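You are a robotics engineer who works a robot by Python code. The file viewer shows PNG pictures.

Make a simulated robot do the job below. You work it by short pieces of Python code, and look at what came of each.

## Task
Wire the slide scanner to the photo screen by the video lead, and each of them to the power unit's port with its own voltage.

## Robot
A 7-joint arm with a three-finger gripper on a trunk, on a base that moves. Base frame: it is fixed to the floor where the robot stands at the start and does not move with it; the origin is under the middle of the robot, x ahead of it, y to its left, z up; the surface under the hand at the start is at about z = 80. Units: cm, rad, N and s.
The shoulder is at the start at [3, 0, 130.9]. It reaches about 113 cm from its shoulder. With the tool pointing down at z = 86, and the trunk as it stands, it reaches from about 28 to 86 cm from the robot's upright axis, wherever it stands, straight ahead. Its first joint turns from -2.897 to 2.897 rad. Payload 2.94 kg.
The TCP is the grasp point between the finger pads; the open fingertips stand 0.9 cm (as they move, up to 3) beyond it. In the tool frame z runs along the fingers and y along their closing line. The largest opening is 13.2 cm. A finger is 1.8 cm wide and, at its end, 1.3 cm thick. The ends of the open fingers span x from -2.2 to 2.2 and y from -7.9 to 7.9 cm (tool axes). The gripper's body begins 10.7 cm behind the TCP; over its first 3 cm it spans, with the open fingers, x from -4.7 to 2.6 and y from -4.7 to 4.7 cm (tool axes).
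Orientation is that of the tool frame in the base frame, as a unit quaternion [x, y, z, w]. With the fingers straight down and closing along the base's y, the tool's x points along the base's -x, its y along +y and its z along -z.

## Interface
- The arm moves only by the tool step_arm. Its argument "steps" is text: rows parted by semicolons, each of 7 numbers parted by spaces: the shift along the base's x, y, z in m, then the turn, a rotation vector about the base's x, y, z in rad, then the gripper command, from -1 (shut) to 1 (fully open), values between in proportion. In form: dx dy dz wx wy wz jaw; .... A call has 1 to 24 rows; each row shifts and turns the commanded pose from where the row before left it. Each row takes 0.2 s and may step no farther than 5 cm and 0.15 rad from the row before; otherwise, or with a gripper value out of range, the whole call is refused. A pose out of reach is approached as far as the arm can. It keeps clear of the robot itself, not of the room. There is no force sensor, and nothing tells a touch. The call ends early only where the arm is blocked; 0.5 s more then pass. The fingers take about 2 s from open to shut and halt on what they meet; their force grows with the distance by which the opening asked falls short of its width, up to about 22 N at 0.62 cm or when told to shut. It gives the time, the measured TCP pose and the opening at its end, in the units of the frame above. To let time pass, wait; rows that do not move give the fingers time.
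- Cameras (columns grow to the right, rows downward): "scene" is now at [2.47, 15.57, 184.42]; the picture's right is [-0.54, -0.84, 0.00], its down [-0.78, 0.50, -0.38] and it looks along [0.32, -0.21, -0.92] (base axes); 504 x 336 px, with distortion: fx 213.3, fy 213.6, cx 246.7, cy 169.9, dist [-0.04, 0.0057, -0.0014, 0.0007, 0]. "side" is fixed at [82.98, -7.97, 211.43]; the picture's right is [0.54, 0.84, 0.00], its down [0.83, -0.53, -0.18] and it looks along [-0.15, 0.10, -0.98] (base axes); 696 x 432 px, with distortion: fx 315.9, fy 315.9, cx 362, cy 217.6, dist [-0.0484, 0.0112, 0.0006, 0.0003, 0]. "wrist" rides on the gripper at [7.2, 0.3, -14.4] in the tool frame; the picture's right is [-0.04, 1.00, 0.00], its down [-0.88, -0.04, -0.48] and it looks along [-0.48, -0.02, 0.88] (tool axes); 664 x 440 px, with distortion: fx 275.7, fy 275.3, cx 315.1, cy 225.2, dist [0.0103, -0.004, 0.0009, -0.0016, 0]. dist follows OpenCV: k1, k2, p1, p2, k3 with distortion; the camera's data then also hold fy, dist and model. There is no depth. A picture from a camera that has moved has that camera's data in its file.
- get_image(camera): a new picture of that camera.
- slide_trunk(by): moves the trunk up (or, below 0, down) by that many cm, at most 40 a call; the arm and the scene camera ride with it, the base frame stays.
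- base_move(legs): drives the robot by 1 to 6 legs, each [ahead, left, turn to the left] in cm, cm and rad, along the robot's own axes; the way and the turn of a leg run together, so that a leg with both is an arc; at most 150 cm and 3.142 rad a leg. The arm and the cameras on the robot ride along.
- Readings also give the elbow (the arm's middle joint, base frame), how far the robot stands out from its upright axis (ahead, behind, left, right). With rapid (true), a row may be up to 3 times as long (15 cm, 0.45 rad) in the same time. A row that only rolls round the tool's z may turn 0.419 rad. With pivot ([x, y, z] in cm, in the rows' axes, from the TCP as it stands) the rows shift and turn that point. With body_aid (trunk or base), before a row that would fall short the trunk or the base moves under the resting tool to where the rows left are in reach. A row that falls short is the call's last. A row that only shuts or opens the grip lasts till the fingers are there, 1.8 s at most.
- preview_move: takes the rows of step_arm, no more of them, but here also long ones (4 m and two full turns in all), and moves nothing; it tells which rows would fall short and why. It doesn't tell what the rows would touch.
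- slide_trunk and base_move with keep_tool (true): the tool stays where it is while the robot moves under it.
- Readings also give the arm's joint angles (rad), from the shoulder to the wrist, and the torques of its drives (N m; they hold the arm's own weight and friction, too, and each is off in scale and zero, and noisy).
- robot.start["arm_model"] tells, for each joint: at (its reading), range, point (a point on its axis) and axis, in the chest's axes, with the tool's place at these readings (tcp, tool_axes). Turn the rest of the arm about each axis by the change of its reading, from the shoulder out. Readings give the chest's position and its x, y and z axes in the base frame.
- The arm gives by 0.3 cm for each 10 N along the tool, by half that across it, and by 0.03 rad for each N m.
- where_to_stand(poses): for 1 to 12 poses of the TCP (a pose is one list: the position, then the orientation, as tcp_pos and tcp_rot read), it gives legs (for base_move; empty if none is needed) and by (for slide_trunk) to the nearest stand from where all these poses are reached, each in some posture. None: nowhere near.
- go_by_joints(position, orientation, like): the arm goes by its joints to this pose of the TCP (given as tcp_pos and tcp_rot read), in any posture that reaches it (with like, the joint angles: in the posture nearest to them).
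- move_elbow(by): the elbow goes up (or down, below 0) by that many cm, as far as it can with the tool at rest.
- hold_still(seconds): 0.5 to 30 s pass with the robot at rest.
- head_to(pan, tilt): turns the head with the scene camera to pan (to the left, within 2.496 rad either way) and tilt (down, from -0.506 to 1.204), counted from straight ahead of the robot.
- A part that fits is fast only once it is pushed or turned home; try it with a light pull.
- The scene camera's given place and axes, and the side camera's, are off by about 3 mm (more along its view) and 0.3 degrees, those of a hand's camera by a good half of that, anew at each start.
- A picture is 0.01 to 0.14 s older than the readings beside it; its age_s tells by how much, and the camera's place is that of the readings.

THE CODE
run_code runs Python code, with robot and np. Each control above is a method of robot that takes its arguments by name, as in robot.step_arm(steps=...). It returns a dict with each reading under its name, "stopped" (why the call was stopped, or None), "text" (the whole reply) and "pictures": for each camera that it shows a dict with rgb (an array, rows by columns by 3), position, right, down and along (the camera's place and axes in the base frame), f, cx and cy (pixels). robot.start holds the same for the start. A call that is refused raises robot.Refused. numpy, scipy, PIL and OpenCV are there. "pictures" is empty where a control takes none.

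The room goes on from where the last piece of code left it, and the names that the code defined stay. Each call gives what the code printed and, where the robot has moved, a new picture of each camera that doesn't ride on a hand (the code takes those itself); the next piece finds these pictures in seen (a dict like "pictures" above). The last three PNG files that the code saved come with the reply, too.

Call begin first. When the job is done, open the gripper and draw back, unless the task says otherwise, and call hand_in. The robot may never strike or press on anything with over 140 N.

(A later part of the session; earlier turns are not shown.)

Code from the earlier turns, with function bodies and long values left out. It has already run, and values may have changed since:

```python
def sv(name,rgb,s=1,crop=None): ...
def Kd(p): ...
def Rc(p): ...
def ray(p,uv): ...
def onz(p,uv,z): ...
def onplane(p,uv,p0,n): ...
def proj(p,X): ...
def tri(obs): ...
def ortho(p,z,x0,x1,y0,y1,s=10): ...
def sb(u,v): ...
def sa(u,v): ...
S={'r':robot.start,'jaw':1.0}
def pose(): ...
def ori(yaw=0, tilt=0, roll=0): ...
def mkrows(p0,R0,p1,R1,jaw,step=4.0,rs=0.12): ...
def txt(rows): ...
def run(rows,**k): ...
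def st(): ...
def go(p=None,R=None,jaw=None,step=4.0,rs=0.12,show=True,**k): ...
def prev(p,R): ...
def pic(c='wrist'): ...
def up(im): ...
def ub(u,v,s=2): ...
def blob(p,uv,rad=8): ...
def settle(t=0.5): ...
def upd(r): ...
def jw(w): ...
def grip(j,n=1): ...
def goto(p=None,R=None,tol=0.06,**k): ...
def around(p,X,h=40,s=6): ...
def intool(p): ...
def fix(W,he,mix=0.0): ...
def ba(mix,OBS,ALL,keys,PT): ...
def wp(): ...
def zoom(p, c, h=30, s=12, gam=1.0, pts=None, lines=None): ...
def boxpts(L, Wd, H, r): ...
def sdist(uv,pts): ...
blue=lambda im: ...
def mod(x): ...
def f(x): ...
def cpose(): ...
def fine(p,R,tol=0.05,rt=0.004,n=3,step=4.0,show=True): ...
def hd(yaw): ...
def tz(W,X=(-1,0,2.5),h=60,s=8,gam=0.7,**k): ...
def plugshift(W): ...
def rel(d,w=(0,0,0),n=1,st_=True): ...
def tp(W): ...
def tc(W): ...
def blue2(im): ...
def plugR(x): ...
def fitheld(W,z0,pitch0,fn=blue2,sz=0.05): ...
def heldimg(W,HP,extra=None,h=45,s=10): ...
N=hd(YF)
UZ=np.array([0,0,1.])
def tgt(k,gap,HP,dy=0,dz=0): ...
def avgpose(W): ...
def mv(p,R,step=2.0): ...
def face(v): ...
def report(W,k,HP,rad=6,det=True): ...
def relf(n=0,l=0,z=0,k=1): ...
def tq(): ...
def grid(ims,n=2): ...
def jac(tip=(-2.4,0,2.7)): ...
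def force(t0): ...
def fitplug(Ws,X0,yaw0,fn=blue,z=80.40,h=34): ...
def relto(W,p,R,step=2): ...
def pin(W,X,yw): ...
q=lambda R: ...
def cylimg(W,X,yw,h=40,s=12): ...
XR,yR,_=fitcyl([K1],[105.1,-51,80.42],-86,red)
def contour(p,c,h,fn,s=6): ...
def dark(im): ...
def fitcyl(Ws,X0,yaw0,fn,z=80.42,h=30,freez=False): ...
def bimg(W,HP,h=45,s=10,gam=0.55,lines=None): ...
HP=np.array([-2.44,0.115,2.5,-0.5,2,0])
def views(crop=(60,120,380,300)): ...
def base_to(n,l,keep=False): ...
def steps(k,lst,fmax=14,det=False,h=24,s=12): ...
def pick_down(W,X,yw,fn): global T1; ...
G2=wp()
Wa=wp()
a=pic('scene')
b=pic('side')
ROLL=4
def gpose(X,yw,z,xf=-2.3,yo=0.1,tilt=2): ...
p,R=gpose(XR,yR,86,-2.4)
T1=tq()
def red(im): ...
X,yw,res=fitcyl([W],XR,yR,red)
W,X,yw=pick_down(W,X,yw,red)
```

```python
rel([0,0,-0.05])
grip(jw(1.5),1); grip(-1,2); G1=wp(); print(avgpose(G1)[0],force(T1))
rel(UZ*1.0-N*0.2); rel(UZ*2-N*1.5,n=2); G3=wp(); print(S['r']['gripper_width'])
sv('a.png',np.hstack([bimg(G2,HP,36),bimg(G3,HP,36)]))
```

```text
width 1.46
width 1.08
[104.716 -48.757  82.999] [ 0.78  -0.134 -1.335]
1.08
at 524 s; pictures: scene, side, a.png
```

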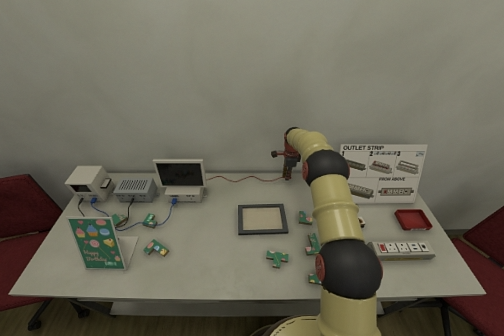

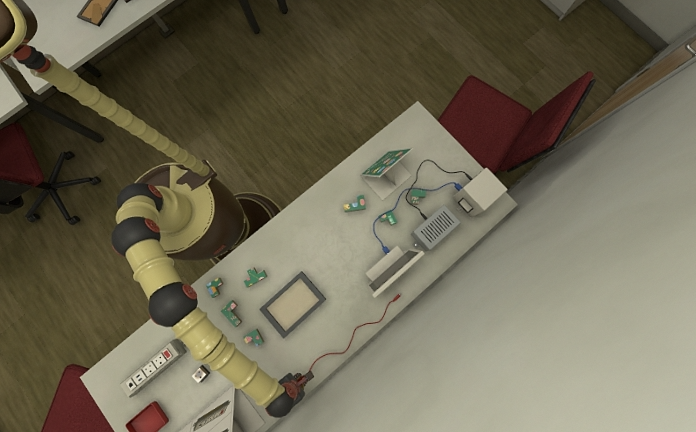

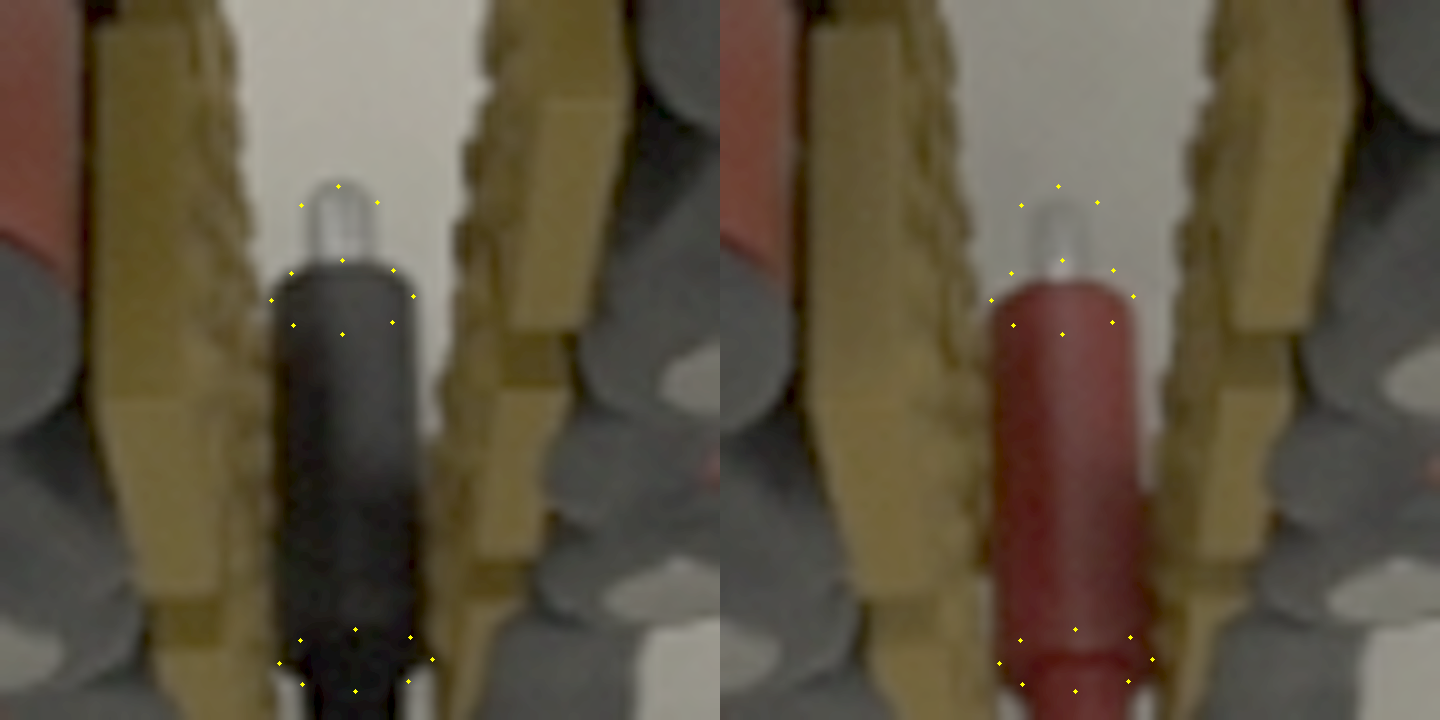

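```python
HP=np.array([-2.35,0.10,2.62,-0.3,2,0])
go([100,-49,96],ori(-83,2,0),step=1.5)
go([96,-48,110],ori(-83,2),step=1.5)
go([94,-40,121],ori(-83,2),step=1.5); settle()
a,b=views()
```

```text
t 525.8 tcp [100.12 -48.78  96.09] yaw/tilt/roll [-83.105   1.542  -0.012] w 1.08 q [0.017, 0.749, 0.325, 0.913, -0.03, 1.148, 1.587] elbow [59.82, -53.05, 136.08] base [20.39, -57.73, 0.136] trunk [-19.0, 35.0]
t 528.3 tcp [ 95.87 -48.02 109.91] yaw/tilt/roll [-83.195   2.178  -0.211] w 1.08 q [-0.005, 0.565, 0.274, 0.984, -0.038, 1.316, 1.604] elbow [54.6, -52.97, 143.66] base [20.39, -57.73, 0.136] trunk [-19.0, 35.0]
t 530.9 tcp [ 94.07 -40.22 120.92] yaw/tilt/roll [-82.945   2.351  -0.064] w 1.08 q [-0.117, 0.588, 0.155, 0.855, -0.04, 1.543, 1.703] elbow [53.23, -49.93, 145.17] base [20.39, -57.73, 0.136] trunk [-19.0, 35.0]
at 532 s; pictures: scene, side, a.png, b.png
```

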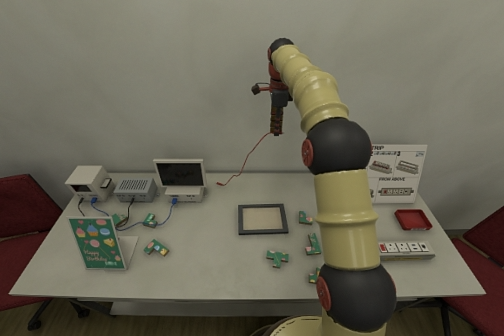

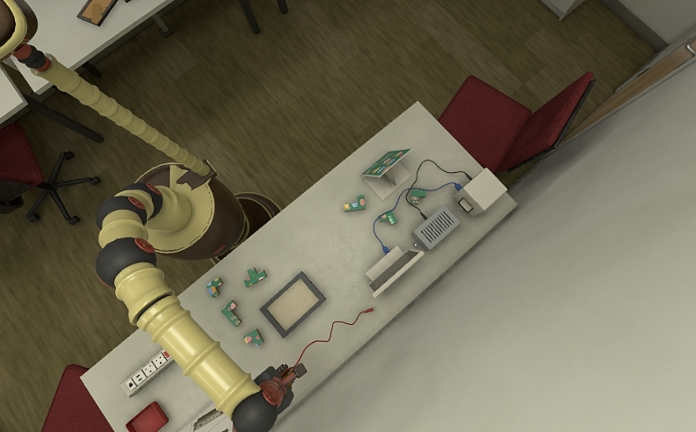

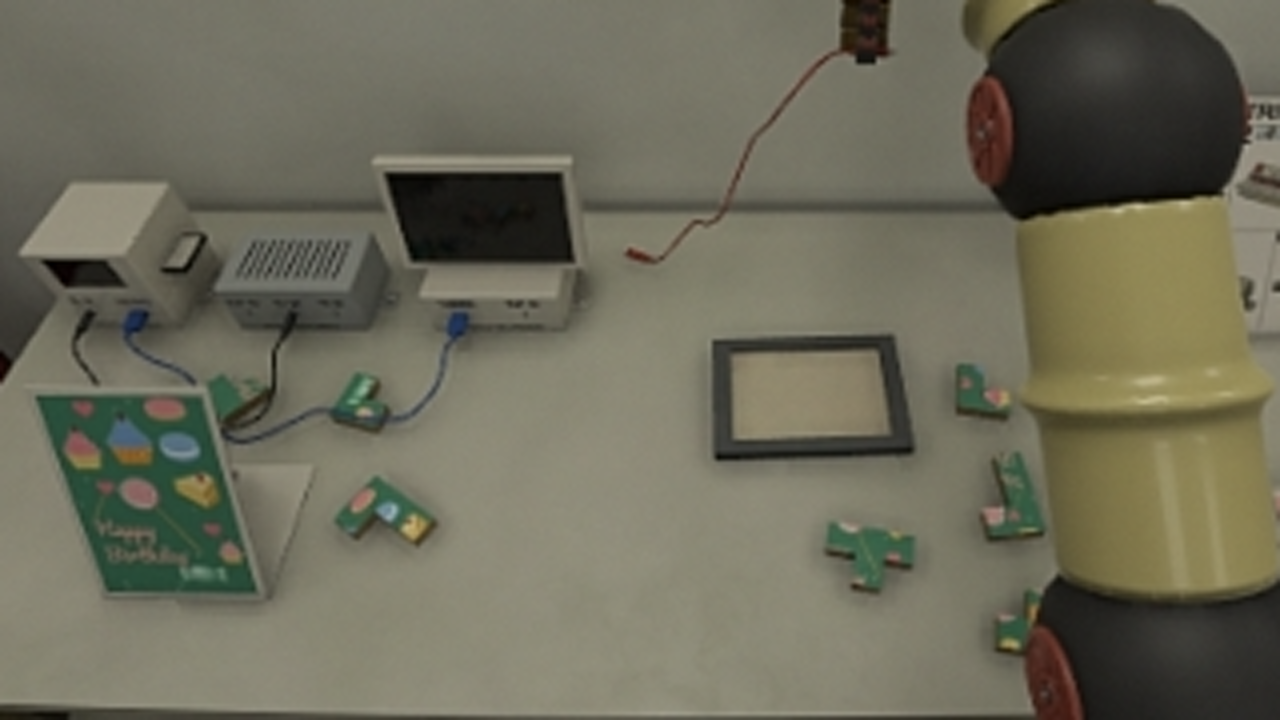

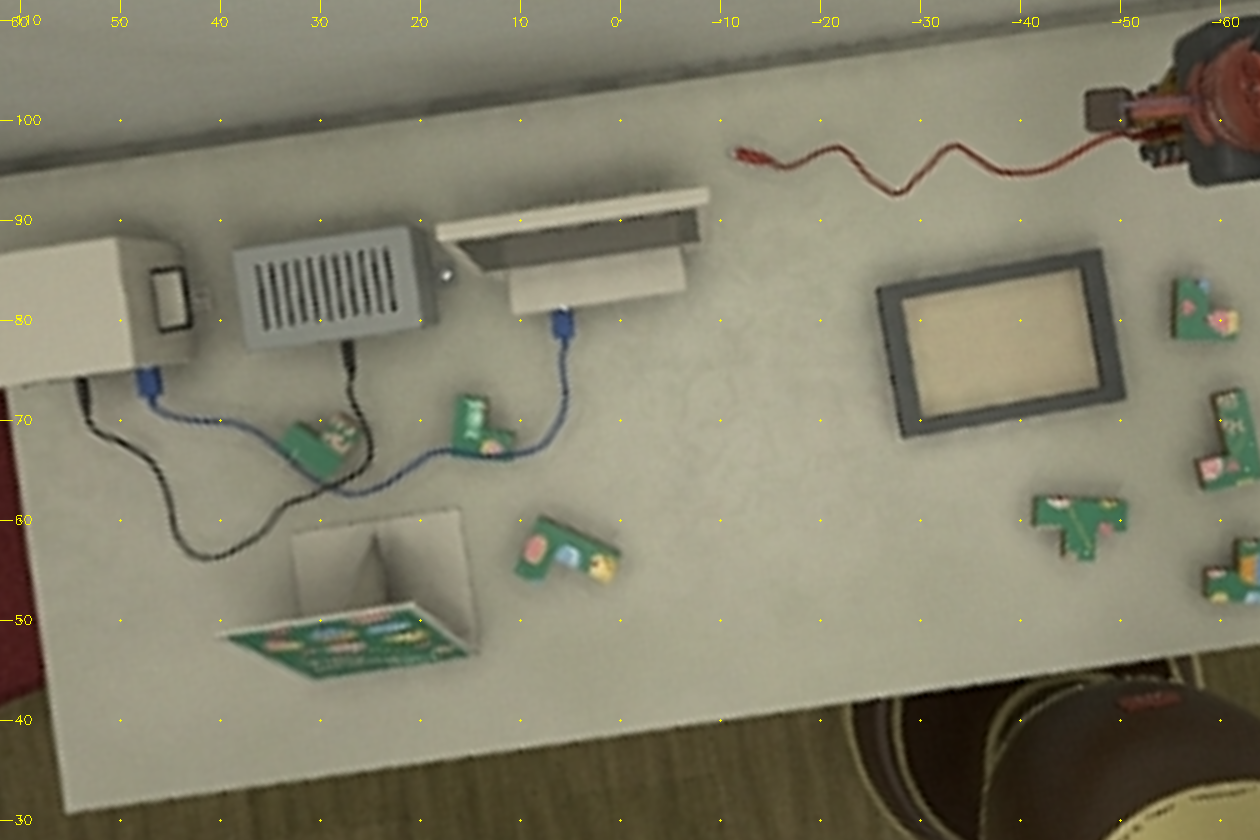

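```python
go([94,-34,121],ori(-83,2),step=1.5)
upd(robot.slide_trunk(by=17)); settle(2); st()
go([78,-26,139],ori(-40,2),step=1.5)
go([65,-25,138],ori(8,2),step=1.5); settle()
base_to(7,-50,True)
base_to(7,8,True)
upd(robot.head_to(pan=-0.15,tilt=0.9))
a,b=views((170,100,470,280))
```

```text
t 533.1 tcp [ 94.01 -33.8  121.2 ] yaw/tilt/roll [-82.775   2.134   0.353] w 1.08 q [-0.195, 0.654, 0.122, 0.78, -0.035, 1.58, 1.778] elbow [54.04, -47.07, 143.88] base [20.39, -57.73, 0.136] trunk [-19.0, 35.0]
t 538.0 tcp [ 93.96 -33.82 138.05] yaw/tilt/roll [-82.775   2.134   0.353] w 1.08 q [-0.197, 0.656, 0.112, 0.782, -0.035, 1.585, 1.78] elbow [54.01, -46.86, 160.38] base [20.39, -57.73, 0.136] trunk [-36.0, 18.0]
t 541.2 tcp [ 77.96 -26.32 138.95] yaw/tilt/roll [-40.389   1.382  -0.103] w 1.08 q [-0.391, 0.253, 0.264, 1.211, -0.024, 1.401, 1.237] elbow [40.75, -47.22, 168.52] base [20.39, -57.73, 0.136] trunk [-36.0, 18.0]
t 544.2 tcp [ 64.9  -24.76 137.87] yaw/tilt/roll [ 8.26   2.409 -0.059] w 1.08 q [-0.539, -0.033, 0.349, 1.52, -0.023, 1.264, 0.541] elbow [31.61, -51.16, 172.03] base [20.39, -57.73, 0.136] trunk [-36.0, 18.0]
t 548.2 tcp [ 65.04 -24.85 137.94] yaw/tilt/roll [ 8.26   2.409 -0.059] w 1.08 q [-0.325, -0.021, 0.347, 1.506, -0.014, 1.264, 0.323] elbow [26.73, -43.53, 171.69] base [14.38, -48.9, 0.138] trunk [-35.9, 18.1]
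base n,l [  7.346 -50.438] 0.138
t 560.6 tcp [ 65.24 -24.81 137.93] yaw/tilt/roll [ 8.714  2.514 -0.192] w 1.08 q [0.7, 0.333, 0.248, 1.136, 0.028, 1.384, -0.71] elbow [28.06, -2.69, 166.81] base [5.53, 8.84, 0.15] trunk [-35.9, 18.1]
base n,l [6.72  7.973] 0.15
at 562 s; pictures: scene, side, a.png, b.png
```

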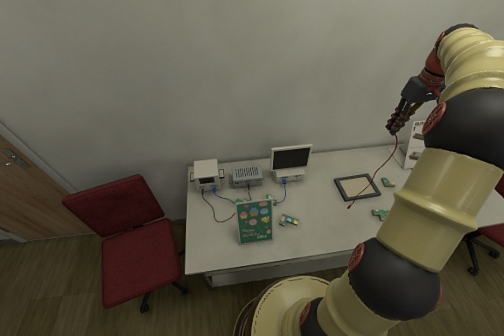

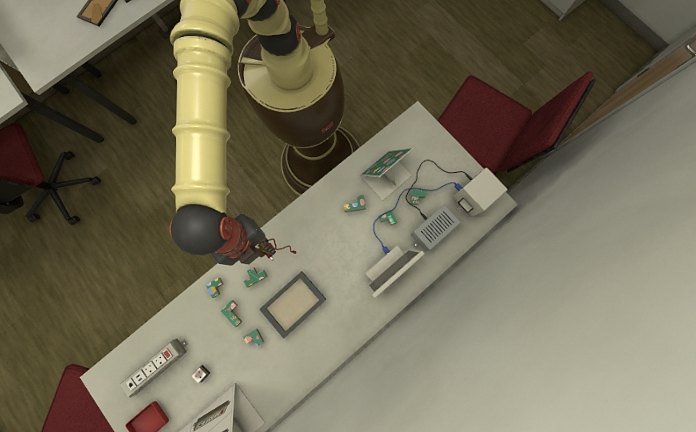

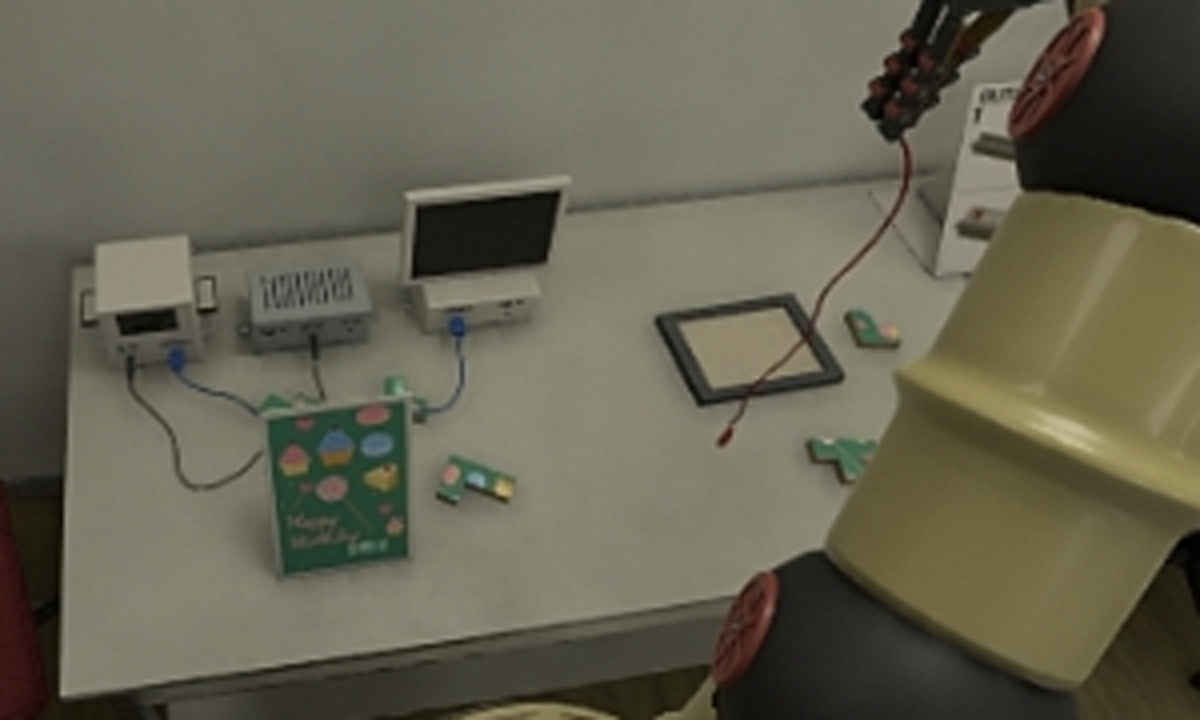

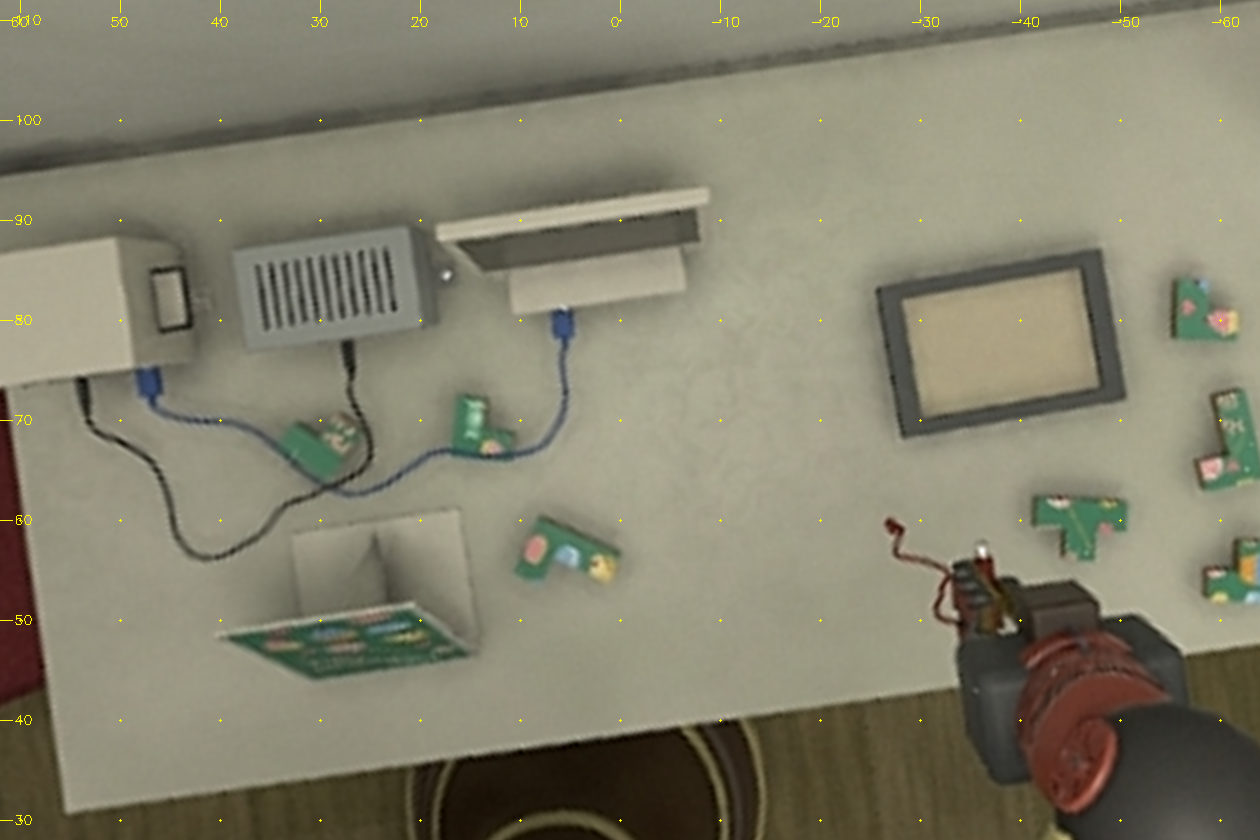

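```python
Xt,e=tri([(a,(170+725/4,100+436/4)),(b,proj(b,[59.5,-27.2,80])[0])]); print(Xt,e)
zt=137.93-(Xt[2]-2.3-79.92); print('touch at tcp z',zt)
go([66,-26,zt+0.7],ori(20,2),step=1.0); settle(2)
go([67,-16,zt-3],ori(25,2),step=1.0)
go([68,-6,zt-8],ori(30,2),step=1.0)
go([72,12,113],ori(20,2),step=1.5)
go([72,29.5,100],ori(8,2),step=1.5); settle()
a,b=views((170,100,470,280))
```

```text
[ 60.159 -26.956  85.621] [0.658, 0.658]
touch at tcp z 134.5293518293836
t 567.9 tcp [ 66.07 -25.68 135.23] yaw/tilt/roll [19.923  2.091 -0.018] w 1.08 q [0.705, 0.37, 0.26, 1.126, 0.03, 1.358, -0.911] elbow [29.19, -3.93, 165.84] base [5.53, 8.83, 0.15] trunk [-35.9, 18.1]
t 572.8 tcp [ 66.94 -15.95 131.53] yaw/tilt/roll [24.846  1.753 -0.034] w 1.08 q [0.565, 0.262, 0.335, 1.279, 0.024, 1.237, -0.86] elbow [28.06, 0.33, 167.22] base [5.53, 8.83, 0.15] trunk [-35.9, 18.1]
t 575.9 tcp [ 67.82  -5.9  126.45] yaw/tilt/roll [30.157  2.363 -0.043] w 1.08 q [0.412, 0.202, 0.41, 1.398, 0.033, 1.096, -0.806] elbow [28.17, 3.41, 167.33] base [5.53, 8.83, 0.15] trunk [-35.9, 18.1]
t 580.2 tcp [ 71.97  11.93 112.95] yaw/tilt/roll [20.393  1.845 -0.099] w 1.08 q [0.11, 0.34, 0.504, 1.388, 0.01, 0.873, -0.325] elbow [35.37, 10.32, 162.48] base [5.53, 8.83, 0.15] trunk [-35.9, 18.1]
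t 583.8 tcp [ 72.08  29.42 100.03] yaw/tilt/roll [ 7.567  2.065 -0.022] w 1.08 q [-0.162, 0.56, 0.555, 1.272, -0.009, 0.712, 0.18] elbow [40.72, 19.56, 154.48] base [5.53, 8.83, 0.15] trunk [-35.9, 18.1]
at 584 s; pictures: scene, side, a.png, b.png
```

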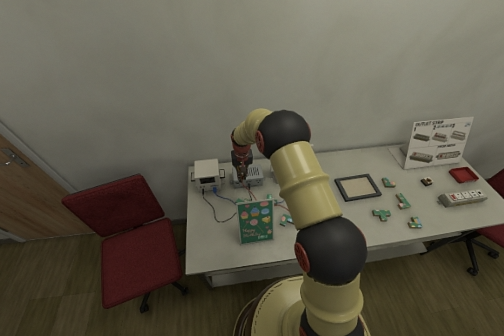

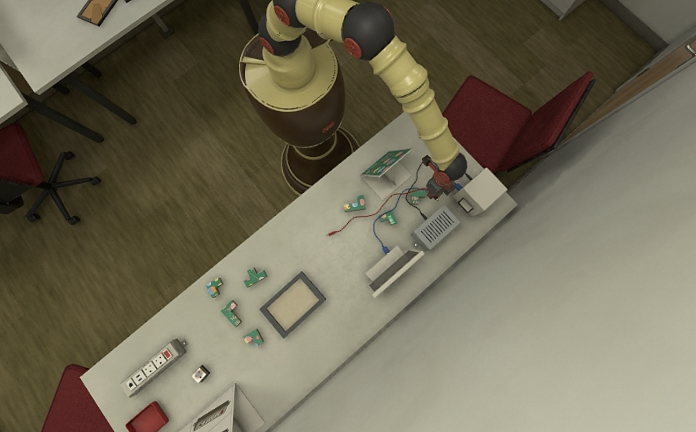

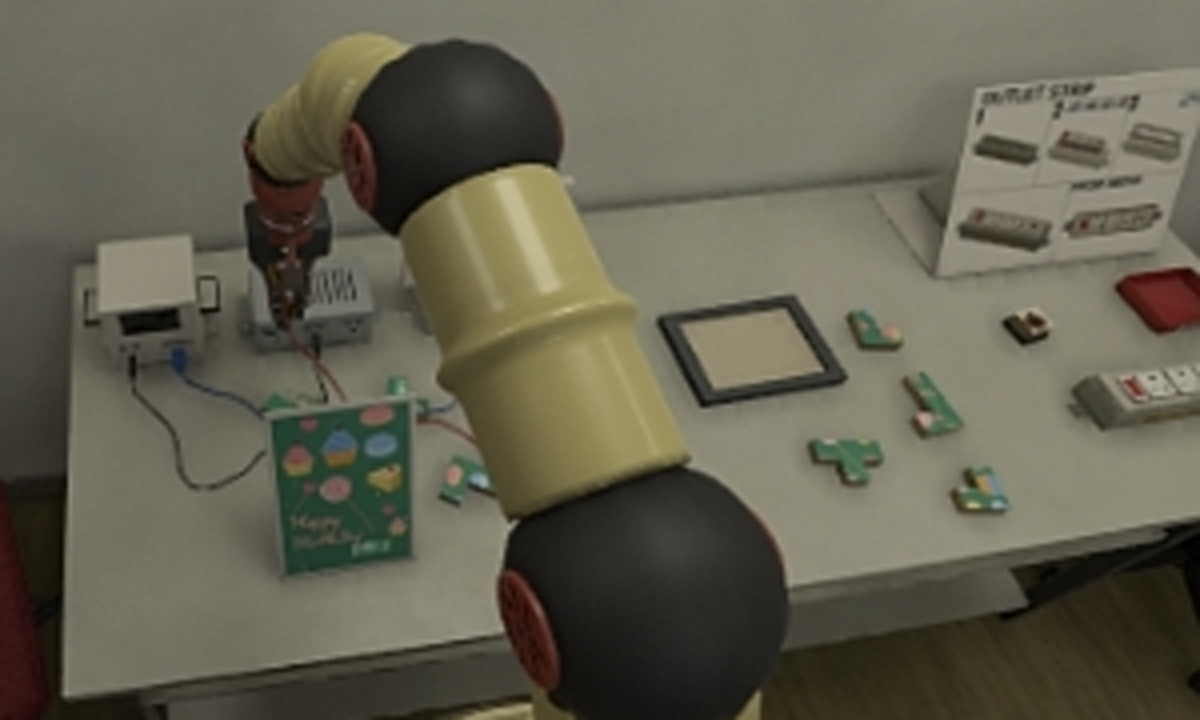

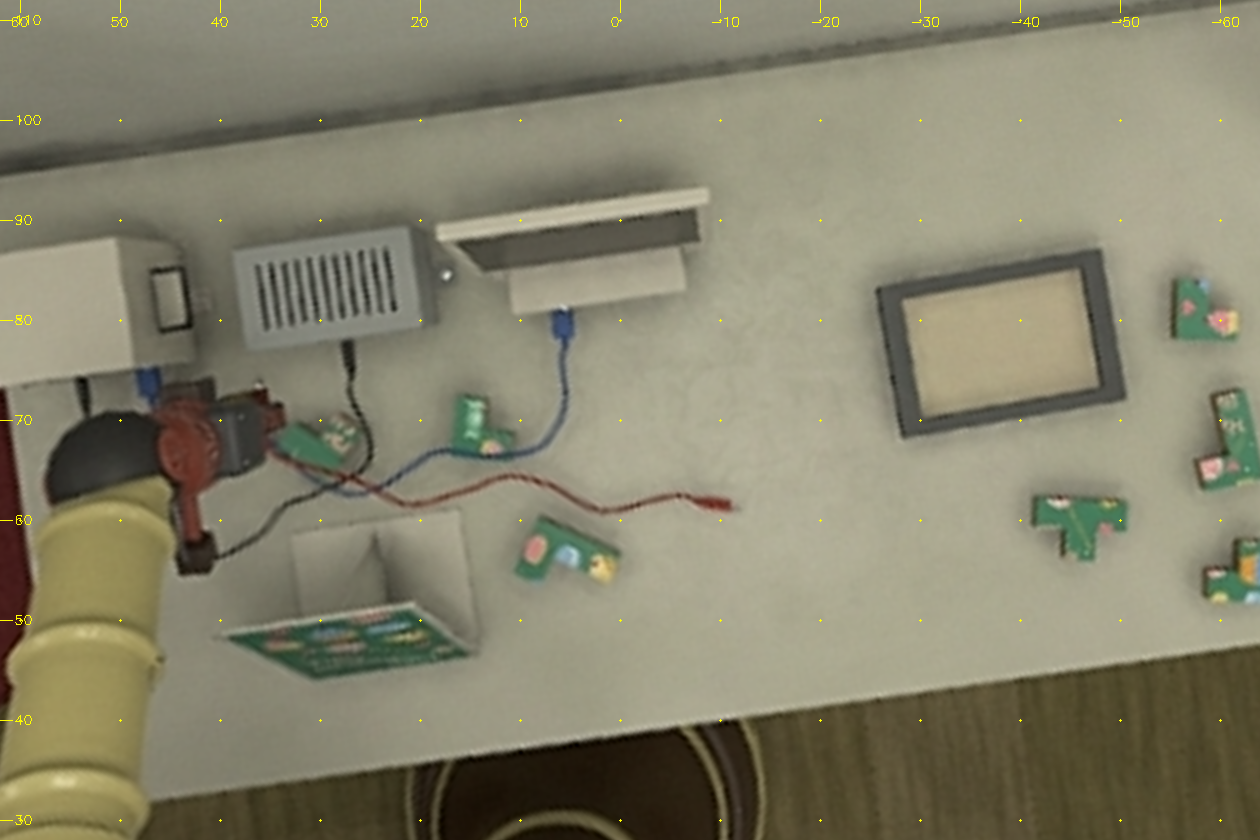

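```python
go([72,30.5,89.5],ori(8,2),step=1.5); settle()
p,R=tgt('p12',2.6,HP,dz=-0.25); W=mv(p,R,1.0); report(W,'p12',HP,5)
a,b=views((170,100,470,280))
sv('a.png',np.hstack([bimg(G3,HP,45,8),bimg(W,HP,45,8)])); sv('c.png',up(W['rgb']),2)
```

```text
t 586.5 tcp [72.03 30.45 89.48] yaw/tilt/roll [ 7.795  2.065 -0.026] w 1.08 q [-0.178, 0.728, 0.593, 1.189, -0.012, 0.59, 0.199] elbow [43.98, 21.23, 147.81] base [5.53, 8.83, 0.15] trunk [-35.9, 18.1]
body front rel port (n,l,z) by readings [-2.672  0.078 -0.266]  ang(yaw,pitch,roll) [ 0.276  0.153 -0.163]
   by picture [-2.649  0.068 -0.248] px off [ 0.124 -0.387] area 35.8
at 589 s; pictures: scene, side, b.png, a.png, c.png
```

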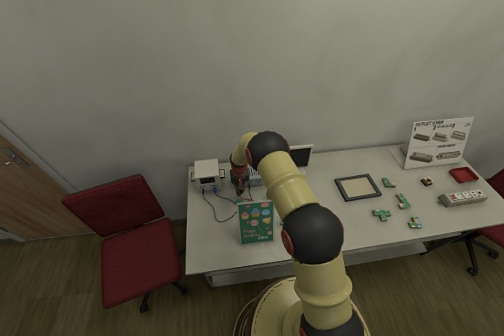

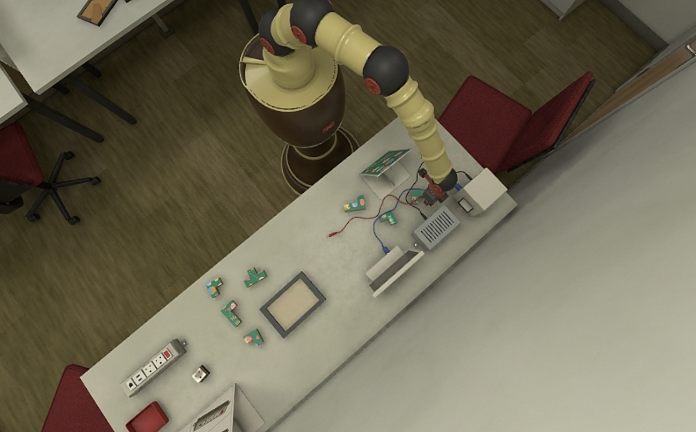

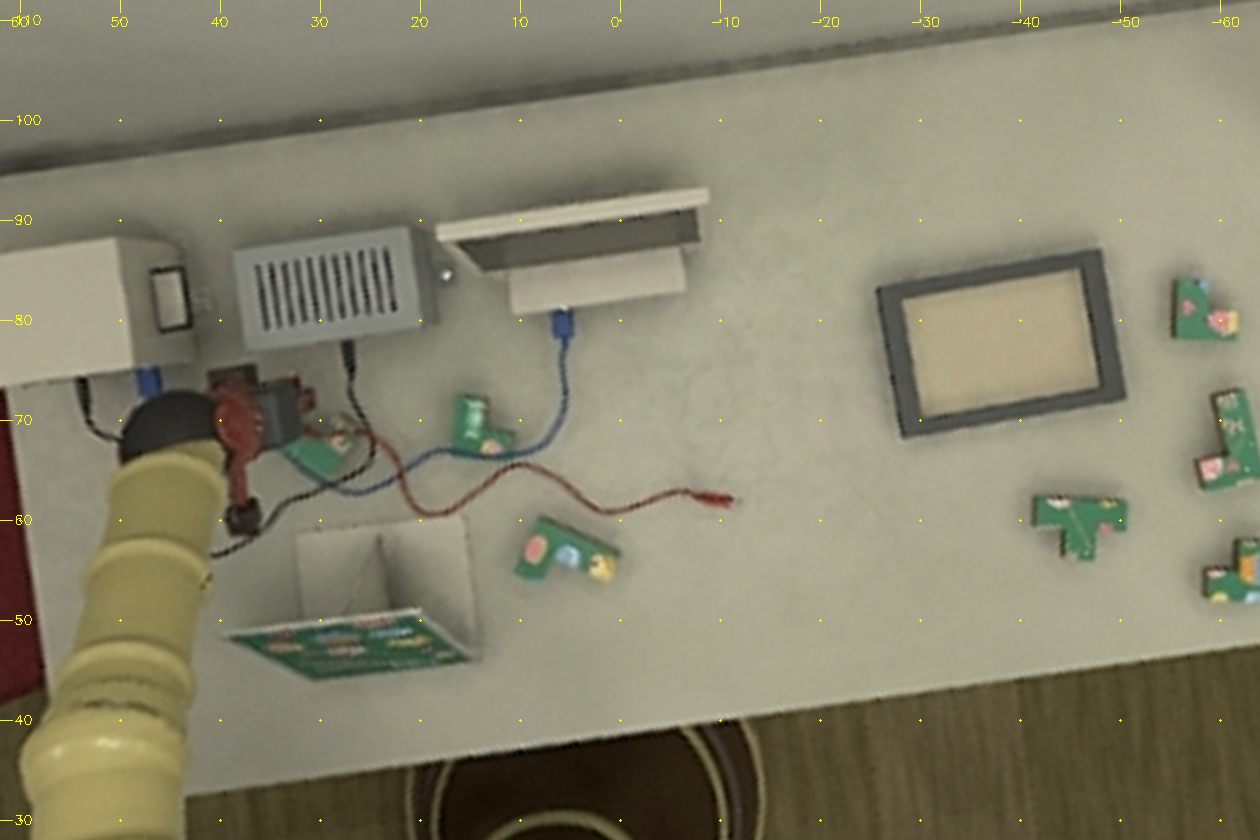

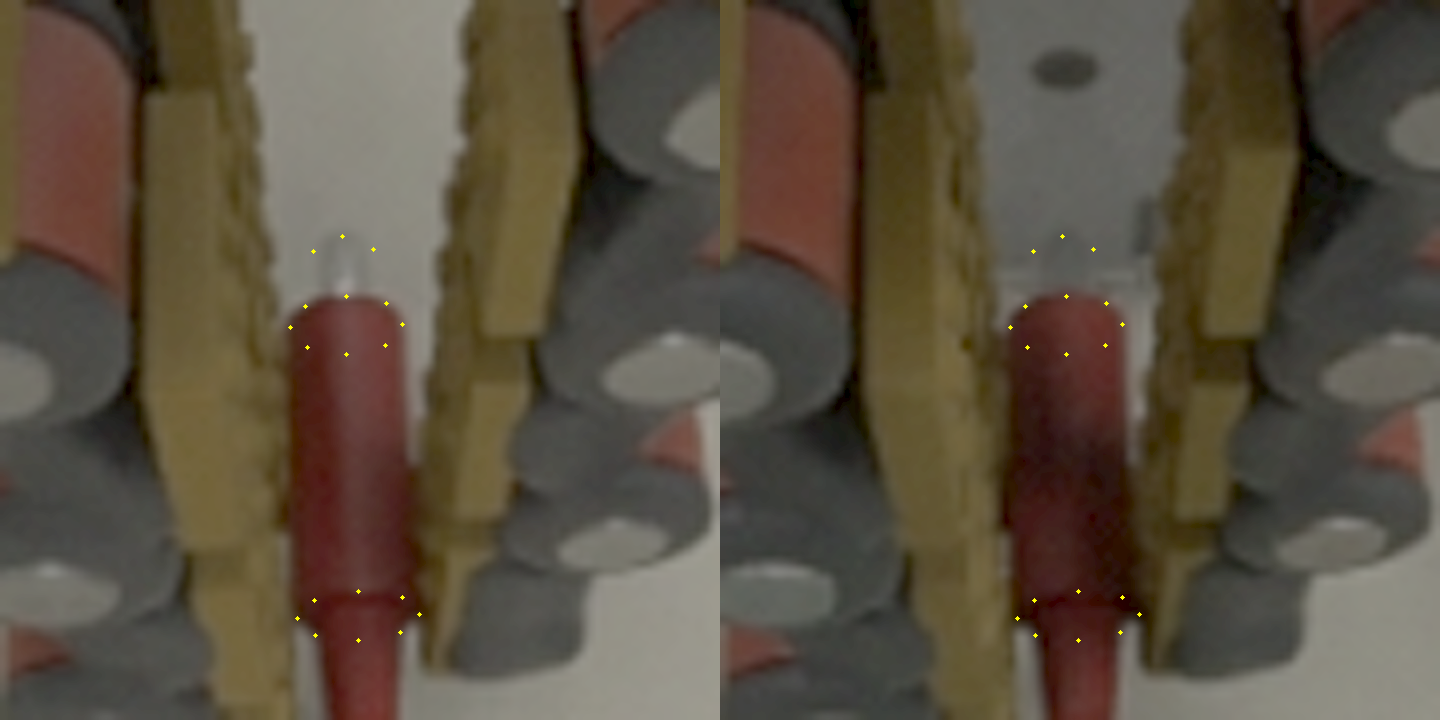

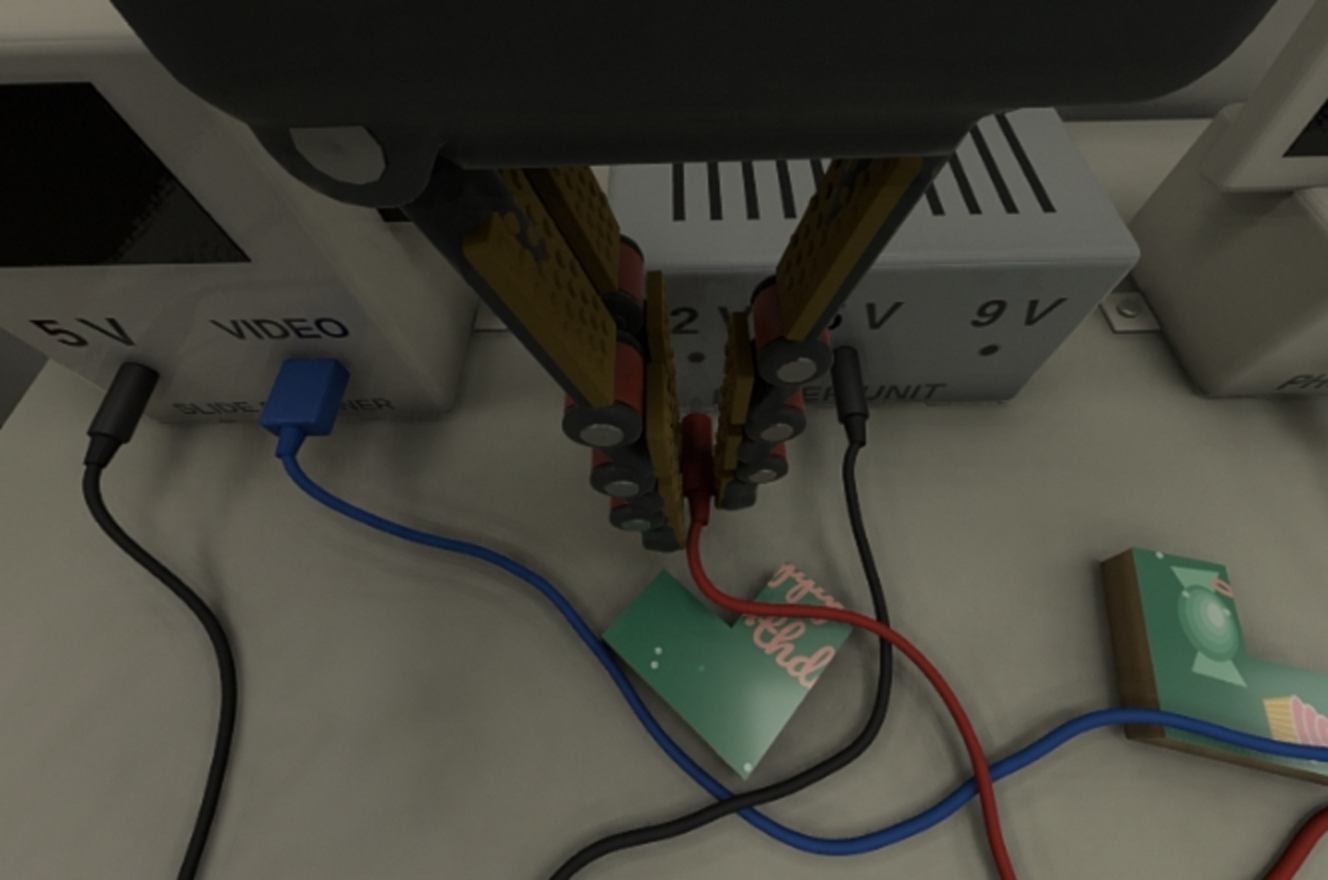

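```python
relf(0.7,-0.06,0,2); W=wp(); e=report(W,'p12',HP,4); T0=tq()
W=steps('p12',[(0.5,-e[1],0),(0.3,0,0),(0.25,0,0),(0.2,0,0)],fmax=4)
```

```text
body front rel port (n,l,z) by readings [-1.931  0.001 -0.247]  ang(yaw,pitch,roll) [ 0.297  0.191 -0.156]
   by picture [-1.928 -0.006 -0.245] px off [ 0.093 -0.052] area 37.7
body front rel port (n,l,z) by readings [-1.404  0.133 -0.305]  ang(yaw,pitch,roll) [ 0.296  0.18  -0.158]
   F [-0.065  0.093  0.429] 1.08
body front rel port (n,l,z) by readings [-1.174 -0.011 -0.275]  ang(yaw,pitch,roll) [ 0.308  0.247 -0.159]
   F [-0.277  0.201  0.194] 1.08
body front rel port (n,l,z) by readings [-0.937 -0.025 -0.182]  ang(yaw,pitch,roll) [ 0.319  0.228 -0.231]
   F [-0.246  0.139  0.586] 1.08
body front rel port (n,l,z) by readings [-0.766 -0.02  -0.202]  ang(yaw,pitch,roll) [ 0.285  0.158 -0.061]
   F [ 2.046 -0.135 -2.262] 1.08
at 596 s; pictures: scene, side, a.png
```

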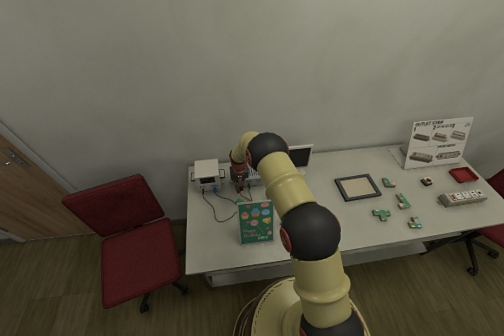

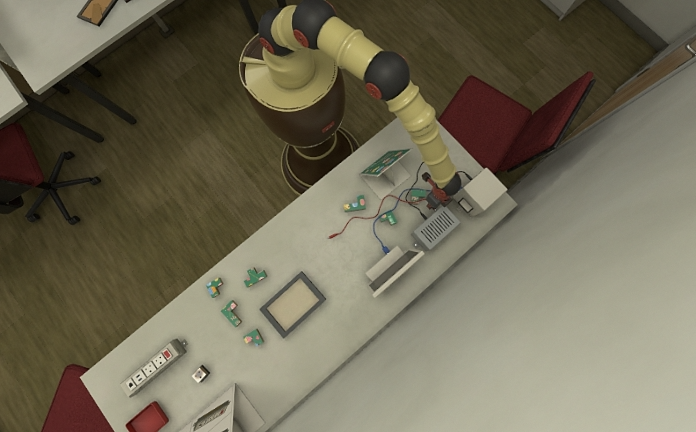

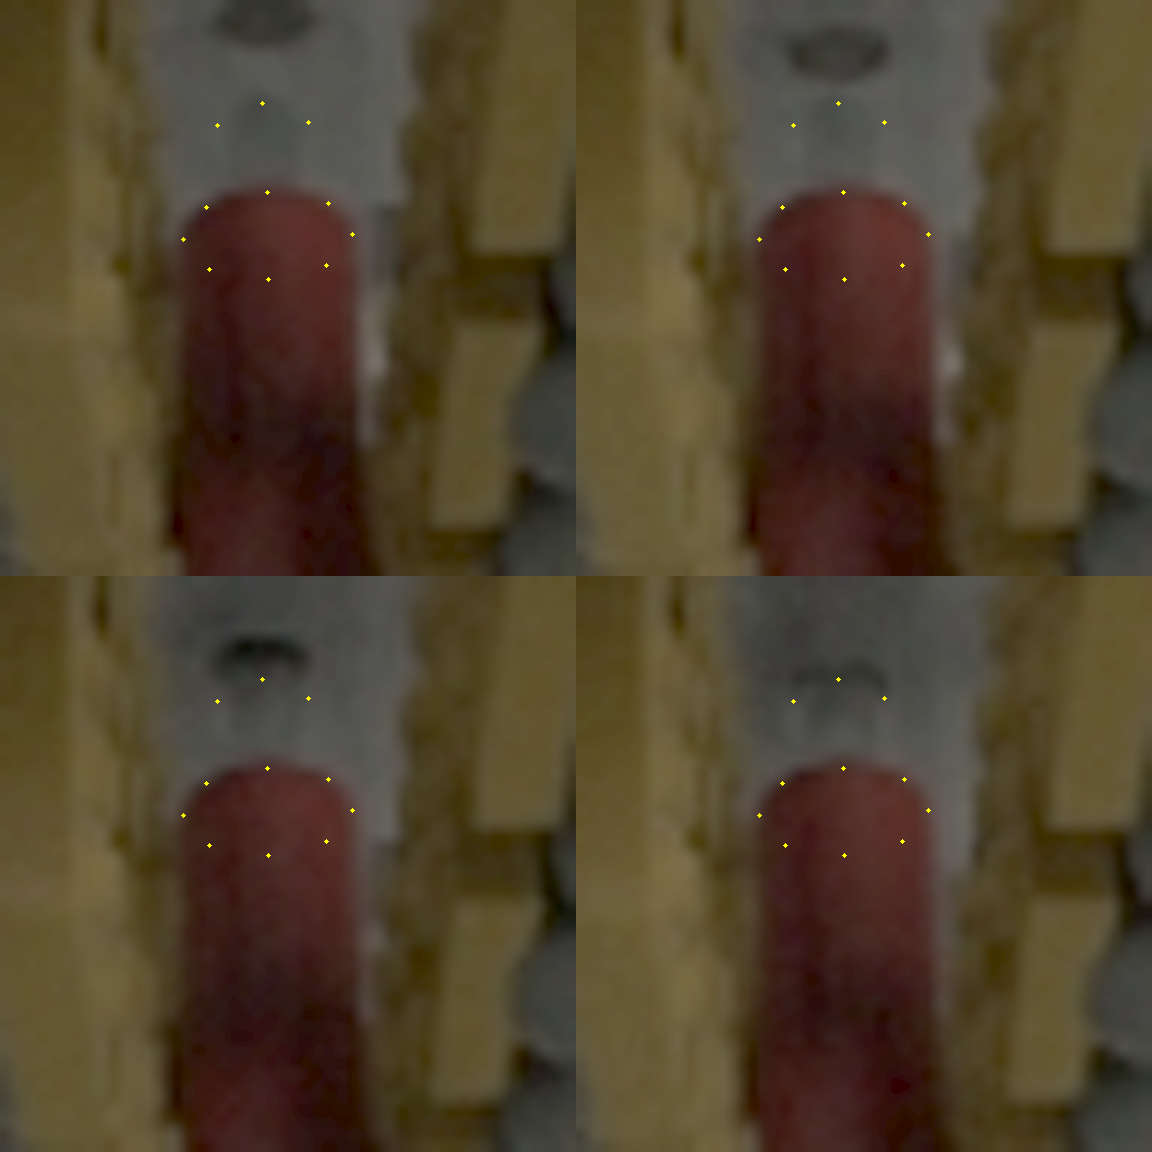

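```python
W=steps('p12',[(0.25,0,0.02)]+[(0.25,0,0)]*7,fmax=15,h=28,s=6)
```

```text
body front rel port (n,l,z) by readings [-0.58   0.002 -0.168]  ang(yaw,pitch,roll) [ 0.426  0.393 -0.17 ]
   F [ 3.662 -0.455 -0.323] 1.08
body front rel port (n,l,z) by readings [-0.416 -0.039 -0.184]  ang(yaw,pitch,roll) [ 0.367  0.371 -0.222]
   F [ 6.103 -0.139 -2.149] 1.08
body front rel port (n,l,z) by readings [-0.394  0.097 -0.328]  ang(yaw,pitch,roll) [ 0.276  0.563 -0.237]
   F [ 8.675  0.854 -2.722] 1.08
body front rel port (n,l,z) by readings [-0.27   0.057 -0.235]  ang(yaw,pitch,roll) [ 0.256  0.808 -0.223]
   F [10.782  0.572 -2.502] 1.08
body front rel port (n,l,z) by readings [ 0.072 -0.046 -0.341]  ang(yaw,pitch,roll) [ 0.295  0.716 -0.23 ]
   F [ 8.287  0.067 -1.498] 1.08
body front rel port (n,l,z) by readings [ 0.117 -0.024 -0.295]  ang(yaw,pitch,roll) [ 0.275  1.007 -0.248]
   F [13.615  0.132 -3.249] 1.08
body front rel port (n,l,z) by readings [ 0.084 -0.021 -0.353]  ang(yaw,pitch,roll) [ 0.365  1.293 -0.255]
   F [17.46  -0.707 -3.896] 1.08
at 607 s; pictures: scene, side, a.png
```

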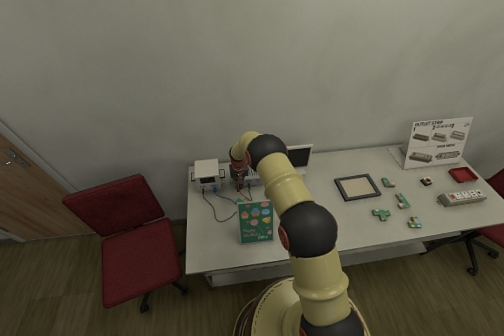

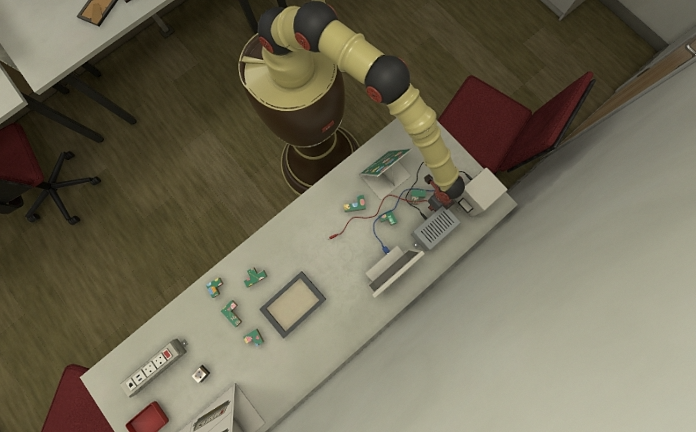

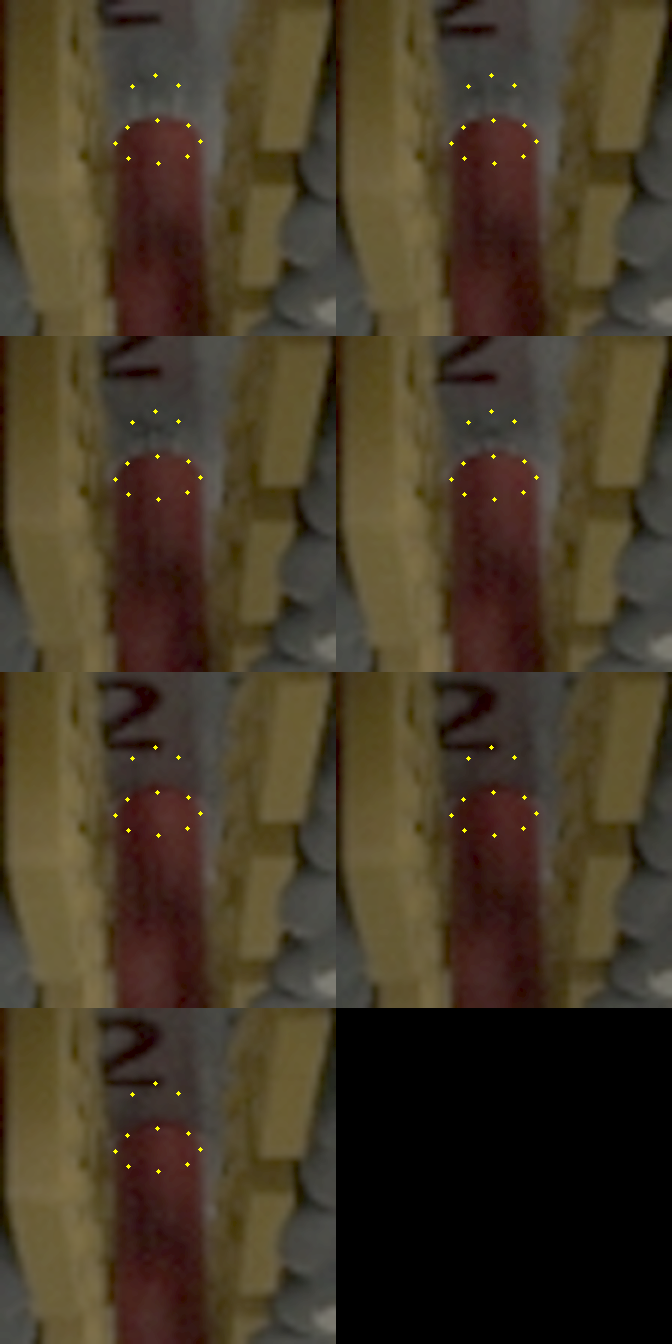

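```python
W=steps('p12',[(-0.5,0,-0.05),(-0.35,0,-0.1),(-0.15,0,0),(-0.15,0,0),(-0.15,0,0),(-0.15,0,0)],fmax=25,h=28,s=6)
```

```text
body front rel port (n,l,z) by readings [ 0.061 -0.047 -0.303]  ang(yaw,pitch,roll) [ 0.312  0.862 -0.273]
   F [10.556  0.545 -2.216] 1.08
body front rel port (n,l,z) by readings [ 0.102 -0.015 -0.335]  ang(yaw,pitch,roll) [ 0.328  0.216 -0.188]
   F [ 2.01   0.25  -0.744] 1.08
body front rel port (n,l,z) by readings [ 0.098  0.046 -0.265]  ang(yaw,pitch,roll) [ 0.27   0.02  -0.256]
   F [-1.762  0.934 -0.941] 1.08
body front rel port (n,l,z) by readings [ 0.073  0.054 -0.308]  ang(yaw,pitch,roll) [ 0.187 -0.157 -0.194]
   F [-4.348  1.676 -0.093] 1.08
at 611 s; pictures: scene, side, a.png
```

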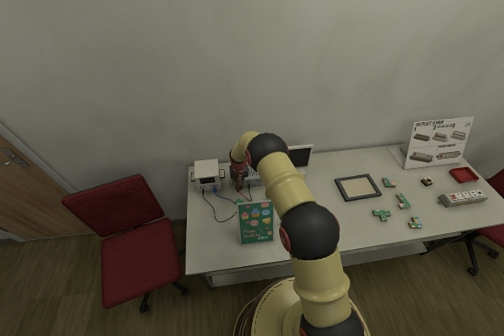

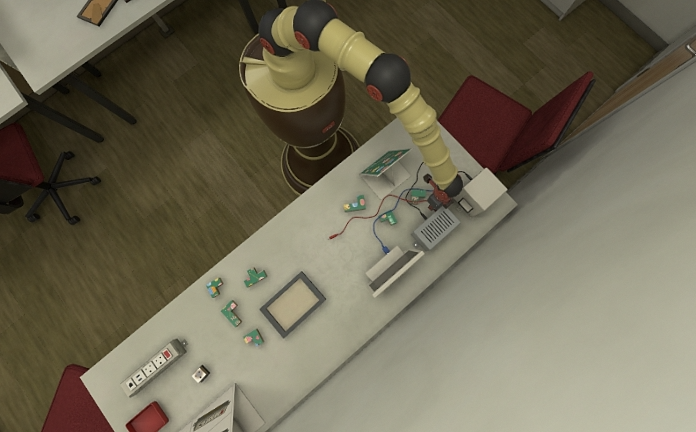

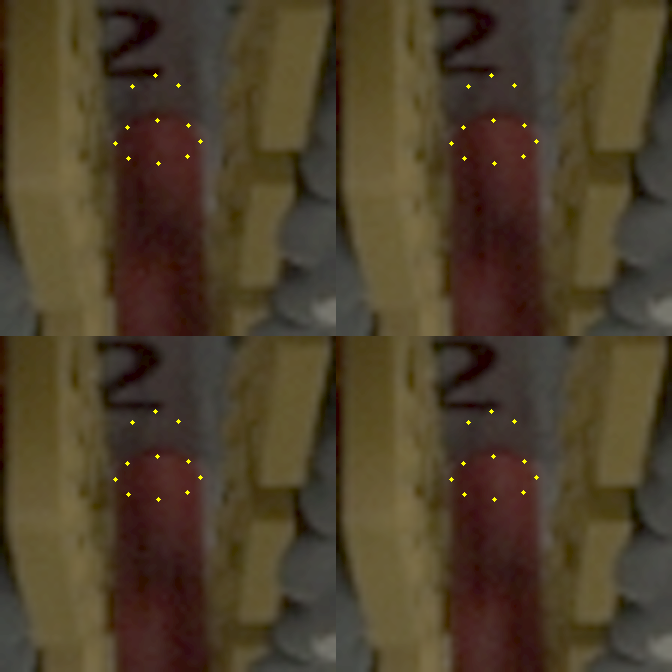

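```python
relf(0.25,0,0,1)
grip(jw(2.6),2)
relf(-0.4,0,0,1); relf(-1.0,0,6,3)
go([72,29,97],ori(8,2)); grip(jw(6),1); Wa=wp()
go([72,2,106],ori(8,2)); grip(jw(3),1)
go([65,-10,99],ori(-92,2))
go([63,-8.5,88],ori(-95,2)); settle()
W=wp(); sv('a.png',up(Wa['rgb']),2); sv('b.png',up(W['rgb']),2)
```

```text
width 2.6
t 617.9 tcp [72.03 28.9  97.27] yaw/tilt/roll [8.034 2.189 0.076] w 2.6 q [-0.154, 0.592, 0.572, 1.267, -0.005, 0.667, 0.164] elbow [41.45, 19.56, 153.04] base [5.53, 8.83, 0.15] trunk [-35.9, 18.1]
width 6.01
t 623.0 tcp [ 71.86   2.03 105.96] yaw/tilt/roll [8.148 2.189 0.074] w 6.01 q [0.267, 0.419, 0.552, 1.377, 0.017, 0.754, -0.274] elbow [38.17, 5.63, 159.06] base [5.53, 8.83, 0.15] trunk [-35.9, 18.1]
width 3.02
t 628.3 tcp [ 65.32 -10.01  99.02] yaw/tilt/roll [-92.103   2.103   0.201] w 3.02 q [0.461, 0.433, 0.635, 1.431, -0.059, 0.623, 1.342] elbow [38.13, -0.3, 157.19] base [5.53, 8.83, 0.15] trunk [-35.9, 18.1]
t 629.4 tcp [62.87 -8.65 88.04] yaw/tilt/roll [-94.783   1.95   -0.081] w 3.02 q [0.449, 0.567, 0.723, 1.398, -0.077, 0.443, 1.424] elbow [41.51, -1.25, 150.8] base [5.53, 8.83, 0.15] trunk [-35.9, 18.1]
at 630 s; pictures: scene, side, a.png, b.png
```

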